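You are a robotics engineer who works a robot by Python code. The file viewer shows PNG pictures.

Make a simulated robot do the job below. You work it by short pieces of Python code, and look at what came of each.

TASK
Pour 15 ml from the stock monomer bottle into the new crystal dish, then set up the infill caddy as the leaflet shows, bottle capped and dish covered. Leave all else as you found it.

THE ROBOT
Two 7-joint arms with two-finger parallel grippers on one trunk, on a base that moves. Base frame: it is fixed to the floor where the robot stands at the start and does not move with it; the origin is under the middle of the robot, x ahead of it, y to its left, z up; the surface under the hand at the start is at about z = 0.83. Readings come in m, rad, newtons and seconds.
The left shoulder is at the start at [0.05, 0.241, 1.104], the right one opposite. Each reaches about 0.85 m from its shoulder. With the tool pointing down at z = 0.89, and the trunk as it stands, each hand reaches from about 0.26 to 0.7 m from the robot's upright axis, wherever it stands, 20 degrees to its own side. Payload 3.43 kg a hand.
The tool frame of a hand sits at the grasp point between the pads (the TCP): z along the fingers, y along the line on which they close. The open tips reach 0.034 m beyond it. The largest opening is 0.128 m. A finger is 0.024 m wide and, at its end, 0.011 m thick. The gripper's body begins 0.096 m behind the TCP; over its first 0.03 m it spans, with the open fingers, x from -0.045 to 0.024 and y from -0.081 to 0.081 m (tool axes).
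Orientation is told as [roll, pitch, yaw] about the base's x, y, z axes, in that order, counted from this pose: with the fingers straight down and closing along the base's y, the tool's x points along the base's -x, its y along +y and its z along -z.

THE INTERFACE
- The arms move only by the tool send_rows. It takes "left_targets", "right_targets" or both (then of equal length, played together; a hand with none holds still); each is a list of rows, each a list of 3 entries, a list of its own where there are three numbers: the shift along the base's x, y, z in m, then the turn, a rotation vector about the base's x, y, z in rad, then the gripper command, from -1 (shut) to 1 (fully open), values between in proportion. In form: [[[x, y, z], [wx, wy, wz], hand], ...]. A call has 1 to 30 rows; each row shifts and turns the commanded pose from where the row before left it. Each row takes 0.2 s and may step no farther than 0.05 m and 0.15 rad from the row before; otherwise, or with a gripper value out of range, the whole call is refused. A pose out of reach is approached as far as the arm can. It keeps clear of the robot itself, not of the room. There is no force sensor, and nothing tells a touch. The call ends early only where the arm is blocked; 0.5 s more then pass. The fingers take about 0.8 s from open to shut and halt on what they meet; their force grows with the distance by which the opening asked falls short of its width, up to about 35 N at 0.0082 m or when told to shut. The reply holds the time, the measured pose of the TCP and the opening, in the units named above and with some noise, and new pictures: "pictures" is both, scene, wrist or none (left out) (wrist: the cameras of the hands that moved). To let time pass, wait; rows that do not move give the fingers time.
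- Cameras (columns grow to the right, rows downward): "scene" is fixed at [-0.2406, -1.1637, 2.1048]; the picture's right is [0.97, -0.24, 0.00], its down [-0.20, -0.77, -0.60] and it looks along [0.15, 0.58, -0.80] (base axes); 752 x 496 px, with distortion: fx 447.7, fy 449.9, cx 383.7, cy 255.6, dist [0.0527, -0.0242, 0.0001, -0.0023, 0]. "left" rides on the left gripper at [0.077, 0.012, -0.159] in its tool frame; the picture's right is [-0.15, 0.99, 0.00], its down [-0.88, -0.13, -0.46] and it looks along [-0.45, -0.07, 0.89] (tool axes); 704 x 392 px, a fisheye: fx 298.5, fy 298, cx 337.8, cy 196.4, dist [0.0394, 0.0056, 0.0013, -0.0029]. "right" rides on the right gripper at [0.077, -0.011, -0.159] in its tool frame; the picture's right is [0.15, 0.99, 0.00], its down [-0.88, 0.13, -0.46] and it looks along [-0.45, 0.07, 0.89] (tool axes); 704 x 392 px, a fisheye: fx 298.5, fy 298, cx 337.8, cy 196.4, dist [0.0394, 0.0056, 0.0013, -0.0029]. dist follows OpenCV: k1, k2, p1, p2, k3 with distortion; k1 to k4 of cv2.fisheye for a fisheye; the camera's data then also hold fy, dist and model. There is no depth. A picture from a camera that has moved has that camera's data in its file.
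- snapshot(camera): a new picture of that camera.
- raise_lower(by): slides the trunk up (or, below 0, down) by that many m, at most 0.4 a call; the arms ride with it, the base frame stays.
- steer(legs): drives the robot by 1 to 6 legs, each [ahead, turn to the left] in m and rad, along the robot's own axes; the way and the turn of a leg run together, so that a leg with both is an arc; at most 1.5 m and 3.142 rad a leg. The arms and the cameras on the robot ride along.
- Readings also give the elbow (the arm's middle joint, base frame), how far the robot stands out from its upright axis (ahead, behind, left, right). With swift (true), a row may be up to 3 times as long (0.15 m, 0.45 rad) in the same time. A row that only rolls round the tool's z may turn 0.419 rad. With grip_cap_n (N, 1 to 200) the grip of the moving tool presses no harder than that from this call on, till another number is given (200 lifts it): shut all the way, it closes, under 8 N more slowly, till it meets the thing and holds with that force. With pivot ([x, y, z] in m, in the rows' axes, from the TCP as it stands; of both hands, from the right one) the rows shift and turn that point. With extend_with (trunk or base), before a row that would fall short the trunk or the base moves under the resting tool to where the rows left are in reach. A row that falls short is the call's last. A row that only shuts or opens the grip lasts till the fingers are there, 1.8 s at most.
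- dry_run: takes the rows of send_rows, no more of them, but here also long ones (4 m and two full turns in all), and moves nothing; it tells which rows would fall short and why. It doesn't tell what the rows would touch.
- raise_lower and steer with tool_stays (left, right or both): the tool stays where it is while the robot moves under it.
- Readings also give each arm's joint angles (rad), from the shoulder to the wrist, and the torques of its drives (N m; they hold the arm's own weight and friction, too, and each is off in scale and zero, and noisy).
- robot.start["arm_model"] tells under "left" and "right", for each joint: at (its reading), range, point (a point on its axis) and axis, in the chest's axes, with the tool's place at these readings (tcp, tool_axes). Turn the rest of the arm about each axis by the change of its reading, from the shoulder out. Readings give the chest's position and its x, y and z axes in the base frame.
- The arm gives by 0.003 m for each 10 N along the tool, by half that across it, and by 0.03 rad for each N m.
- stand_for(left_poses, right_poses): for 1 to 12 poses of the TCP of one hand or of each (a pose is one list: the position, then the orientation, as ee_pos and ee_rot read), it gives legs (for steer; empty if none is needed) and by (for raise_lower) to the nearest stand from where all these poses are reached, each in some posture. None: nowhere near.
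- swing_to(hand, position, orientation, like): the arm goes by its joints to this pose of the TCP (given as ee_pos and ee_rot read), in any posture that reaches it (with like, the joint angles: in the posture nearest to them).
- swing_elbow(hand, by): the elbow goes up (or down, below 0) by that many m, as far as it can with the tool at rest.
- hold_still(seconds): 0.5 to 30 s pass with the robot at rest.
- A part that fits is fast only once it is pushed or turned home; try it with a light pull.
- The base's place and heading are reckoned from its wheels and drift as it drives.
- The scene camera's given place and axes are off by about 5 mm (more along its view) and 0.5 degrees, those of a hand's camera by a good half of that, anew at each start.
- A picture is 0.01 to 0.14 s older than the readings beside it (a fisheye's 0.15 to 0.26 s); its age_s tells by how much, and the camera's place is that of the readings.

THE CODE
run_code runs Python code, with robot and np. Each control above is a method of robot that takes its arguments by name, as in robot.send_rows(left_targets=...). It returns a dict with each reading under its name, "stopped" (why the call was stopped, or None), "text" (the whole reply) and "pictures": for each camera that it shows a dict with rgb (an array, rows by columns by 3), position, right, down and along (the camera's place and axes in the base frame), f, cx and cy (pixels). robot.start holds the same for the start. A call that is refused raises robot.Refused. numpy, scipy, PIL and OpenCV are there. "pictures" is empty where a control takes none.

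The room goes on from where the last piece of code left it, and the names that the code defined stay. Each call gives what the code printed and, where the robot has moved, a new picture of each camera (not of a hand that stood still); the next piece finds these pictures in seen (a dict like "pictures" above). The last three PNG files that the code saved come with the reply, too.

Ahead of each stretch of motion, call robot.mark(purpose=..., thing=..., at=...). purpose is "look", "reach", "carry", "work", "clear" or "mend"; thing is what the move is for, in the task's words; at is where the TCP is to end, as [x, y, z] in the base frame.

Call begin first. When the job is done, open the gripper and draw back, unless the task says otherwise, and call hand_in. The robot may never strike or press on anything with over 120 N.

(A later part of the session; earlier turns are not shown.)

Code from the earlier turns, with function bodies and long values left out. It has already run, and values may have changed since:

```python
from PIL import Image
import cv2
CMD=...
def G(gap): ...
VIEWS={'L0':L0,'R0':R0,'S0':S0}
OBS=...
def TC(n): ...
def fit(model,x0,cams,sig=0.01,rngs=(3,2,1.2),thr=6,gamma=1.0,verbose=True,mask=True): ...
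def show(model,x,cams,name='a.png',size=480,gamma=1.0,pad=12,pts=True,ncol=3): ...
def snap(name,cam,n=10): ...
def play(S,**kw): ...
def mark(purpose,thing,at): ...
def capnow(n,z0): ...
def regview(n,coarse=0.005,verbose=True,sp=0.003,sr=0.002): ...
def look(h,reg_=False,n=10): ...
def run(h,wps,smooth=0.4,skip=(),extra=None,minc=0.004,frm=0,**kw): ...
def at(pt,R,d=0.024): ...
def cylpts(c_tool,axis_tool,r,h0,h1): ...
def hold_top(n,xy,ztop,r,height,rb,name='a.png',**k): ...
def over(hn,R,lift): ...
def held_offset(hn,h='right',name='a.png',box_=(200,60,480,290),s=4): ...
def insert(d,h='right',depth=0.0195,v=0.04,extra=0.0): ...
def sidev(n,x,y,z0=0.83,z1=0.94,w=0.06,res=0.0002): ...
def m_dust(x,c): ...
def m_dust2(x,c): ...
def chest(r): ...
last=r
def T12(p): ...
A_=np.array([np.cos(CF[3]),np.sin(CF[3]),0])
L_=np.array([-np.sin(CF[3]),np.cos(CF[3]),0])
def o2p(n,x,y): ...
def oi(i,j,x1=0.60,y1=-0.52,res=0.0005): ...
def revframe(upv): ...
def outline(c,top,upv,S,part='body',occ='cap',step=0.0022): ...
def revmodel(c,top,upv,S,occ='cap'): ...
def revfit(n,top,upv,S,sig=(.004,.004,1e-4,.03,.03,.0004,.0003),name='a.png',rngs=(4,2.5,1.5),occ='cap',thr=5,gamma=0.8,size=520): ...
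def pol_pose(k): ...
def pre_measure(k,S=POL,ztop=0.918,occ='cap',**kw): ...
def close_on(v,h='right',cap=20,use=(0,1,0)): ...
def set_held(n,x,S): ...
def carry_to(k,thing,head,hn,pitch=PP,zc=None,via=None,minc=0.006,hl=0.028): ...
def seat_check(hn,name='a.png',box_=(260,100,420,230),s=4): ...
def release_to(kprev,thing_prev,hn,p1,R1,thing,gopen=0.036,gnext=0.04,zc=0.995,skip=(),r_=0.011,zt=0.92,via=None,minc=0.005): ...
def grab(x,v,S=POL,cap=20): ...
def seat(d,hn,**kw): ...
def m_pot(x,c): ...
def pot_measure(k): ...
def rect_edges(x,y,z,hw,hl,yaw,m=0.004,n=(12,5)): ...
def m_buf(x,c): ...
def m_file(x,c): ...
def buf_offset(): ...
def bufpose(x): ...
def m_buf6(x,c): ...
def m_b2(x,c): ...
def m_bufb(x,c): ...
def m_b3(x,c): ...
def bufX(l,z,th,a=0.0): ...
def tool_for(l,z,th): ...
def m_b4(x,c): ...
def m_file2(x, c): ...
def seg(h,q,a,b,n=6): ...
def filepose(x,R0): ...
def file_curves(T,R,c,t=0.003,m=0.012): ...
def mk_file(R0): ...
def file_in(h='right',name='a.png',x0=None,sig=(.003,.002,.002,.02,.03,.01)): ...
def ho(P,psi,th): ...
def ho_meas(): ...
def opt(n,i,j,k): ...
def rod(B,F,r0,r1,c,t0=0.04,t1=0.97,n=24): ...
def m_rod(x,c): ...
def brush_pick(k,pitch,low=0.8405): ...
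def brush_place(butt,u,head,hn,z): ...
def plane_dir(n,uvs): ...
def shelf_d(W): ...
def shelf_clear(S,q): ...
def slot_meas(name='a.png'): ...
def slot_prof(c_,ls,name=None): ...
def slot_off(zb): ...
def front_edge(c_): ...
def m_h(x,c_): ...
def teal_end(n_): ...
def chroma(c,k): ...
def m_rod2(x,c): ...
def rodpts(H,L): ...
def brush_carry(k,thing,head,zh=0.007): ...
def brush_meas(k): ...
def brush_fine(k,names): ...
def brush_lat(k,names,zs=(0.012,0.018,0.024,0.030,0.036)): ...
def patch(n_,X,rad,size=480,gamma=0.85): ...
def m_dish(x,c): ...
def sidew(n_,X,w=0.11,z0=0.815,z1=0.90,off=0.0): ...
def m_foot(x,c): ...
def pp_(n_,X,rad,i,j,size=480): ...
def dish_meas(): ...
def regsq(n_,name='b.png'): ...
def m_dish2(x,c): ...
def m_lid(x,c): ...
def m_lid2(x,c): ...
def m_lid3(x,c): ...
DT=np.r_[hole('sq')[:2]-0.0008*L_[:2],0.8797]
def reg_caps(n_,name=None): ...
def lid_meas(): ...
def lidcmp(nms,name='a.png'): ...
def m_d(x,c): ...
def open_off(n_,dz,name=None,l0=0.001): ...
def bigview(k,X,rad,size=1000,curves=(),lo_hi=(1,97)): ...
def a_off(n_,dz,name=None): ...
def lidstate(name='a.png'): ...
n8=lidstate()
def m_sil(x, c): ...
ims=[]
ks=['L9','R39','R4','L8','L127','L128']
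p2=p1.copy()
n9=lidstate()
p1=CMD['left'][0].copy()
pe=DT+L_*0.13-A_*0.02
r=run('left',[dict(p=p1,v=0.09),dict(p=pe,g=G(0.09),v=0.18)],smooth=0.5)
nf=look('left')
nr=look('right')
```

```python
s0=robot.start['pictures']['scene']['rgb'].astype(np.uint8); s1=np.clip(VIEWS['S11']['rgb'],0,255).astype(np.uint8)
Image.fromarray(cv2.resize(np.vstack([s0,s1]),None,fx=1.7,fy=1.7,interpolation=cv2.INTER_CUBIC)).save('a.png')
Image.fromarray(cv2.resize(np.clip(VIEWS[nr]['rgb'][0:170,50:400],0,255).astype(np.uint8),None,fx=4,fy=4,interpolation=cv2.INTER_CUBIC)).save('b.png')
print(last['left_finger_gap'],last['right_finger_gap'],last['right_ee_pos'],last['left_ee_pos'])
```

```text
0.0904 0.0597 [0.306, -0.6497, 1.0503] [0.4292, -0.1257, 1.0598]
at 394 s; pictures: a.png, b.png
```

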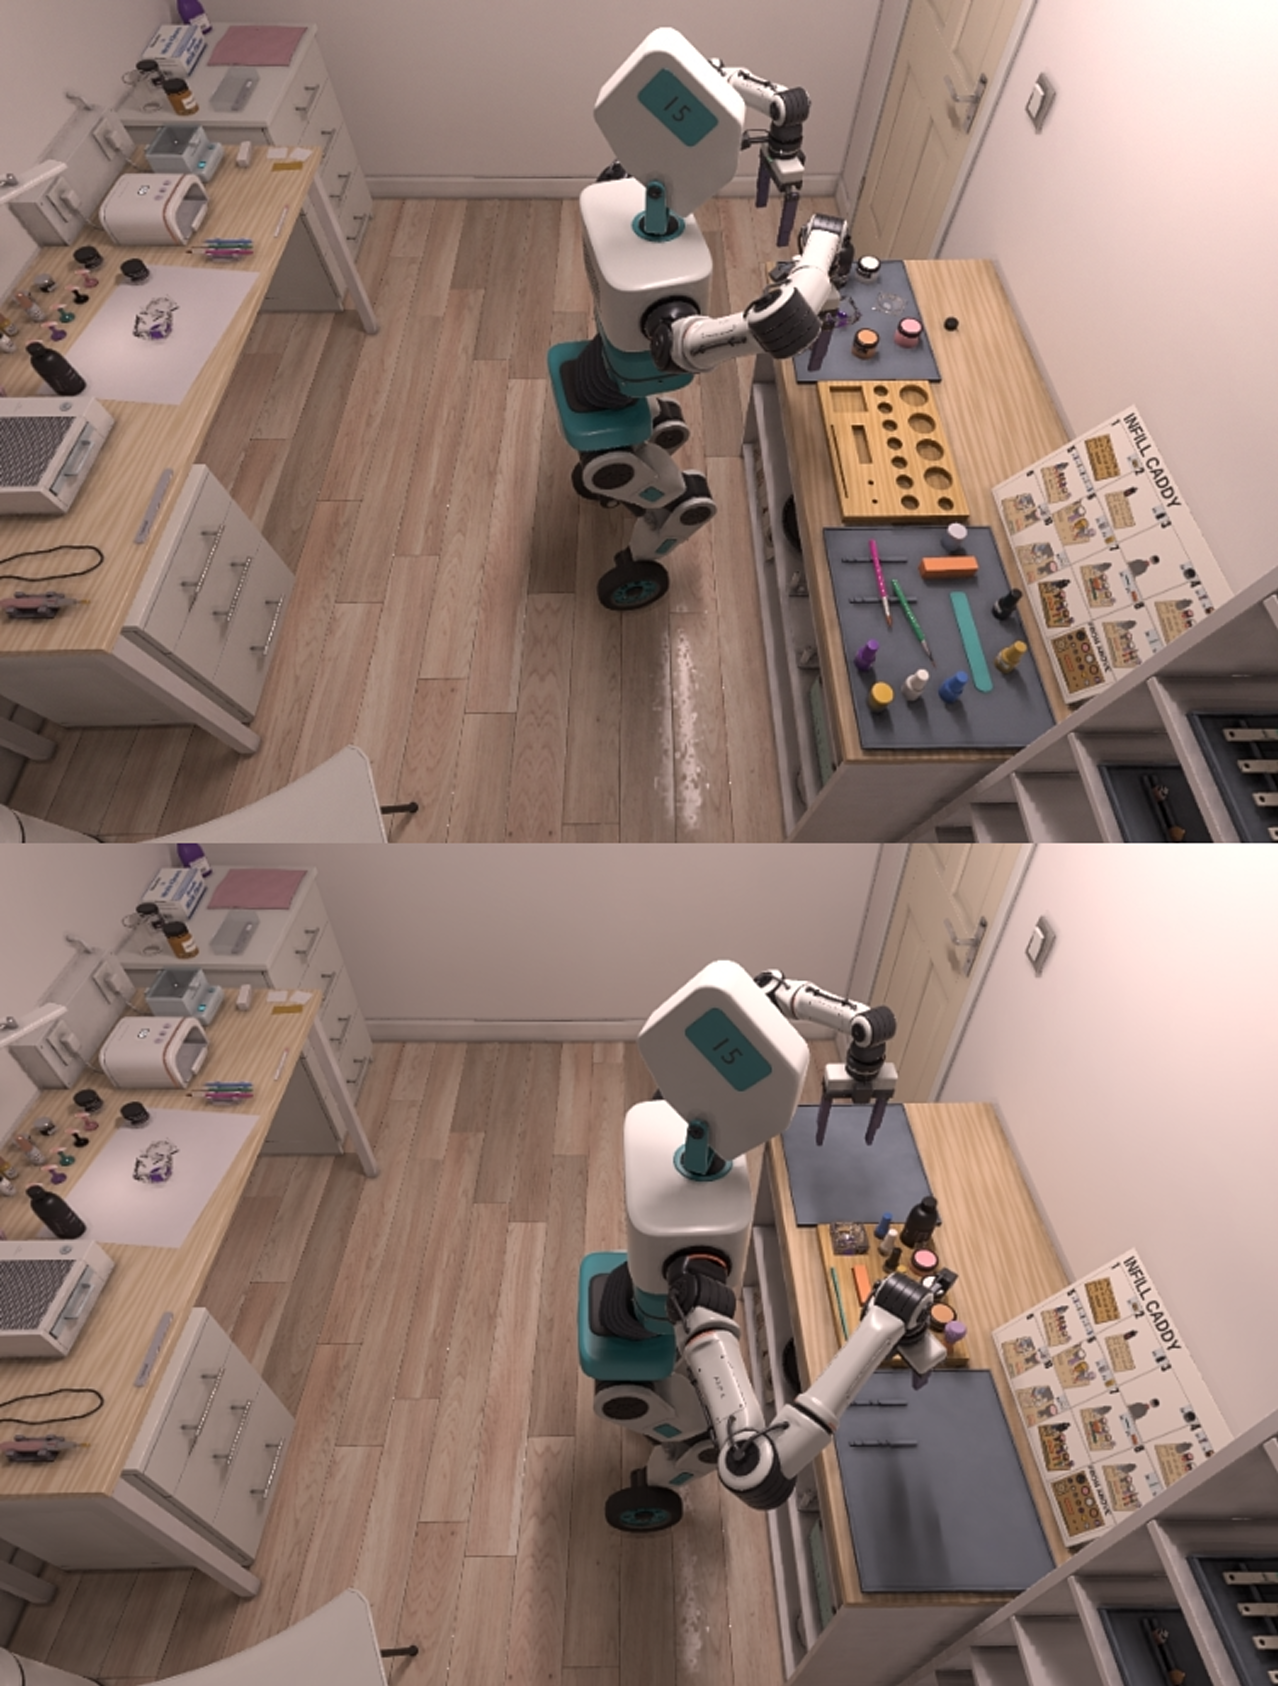

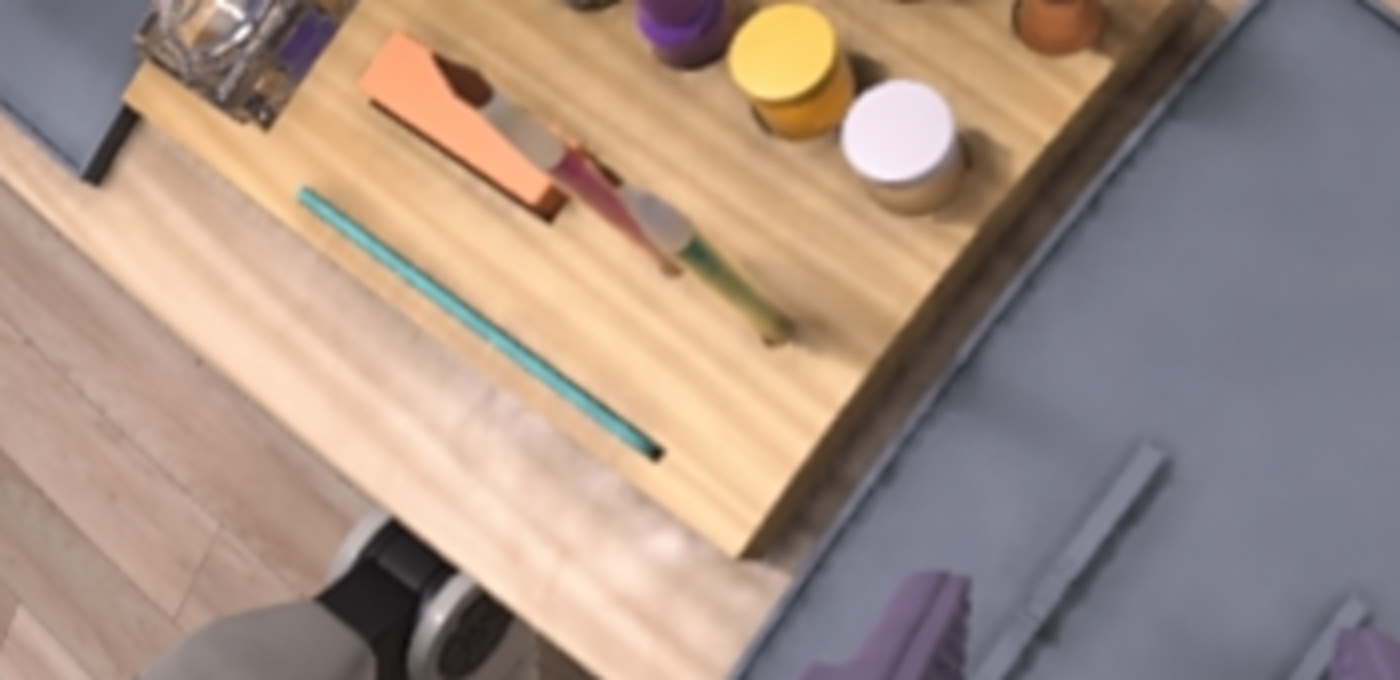

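Request:
hand_in()

```text
Handed in.
```

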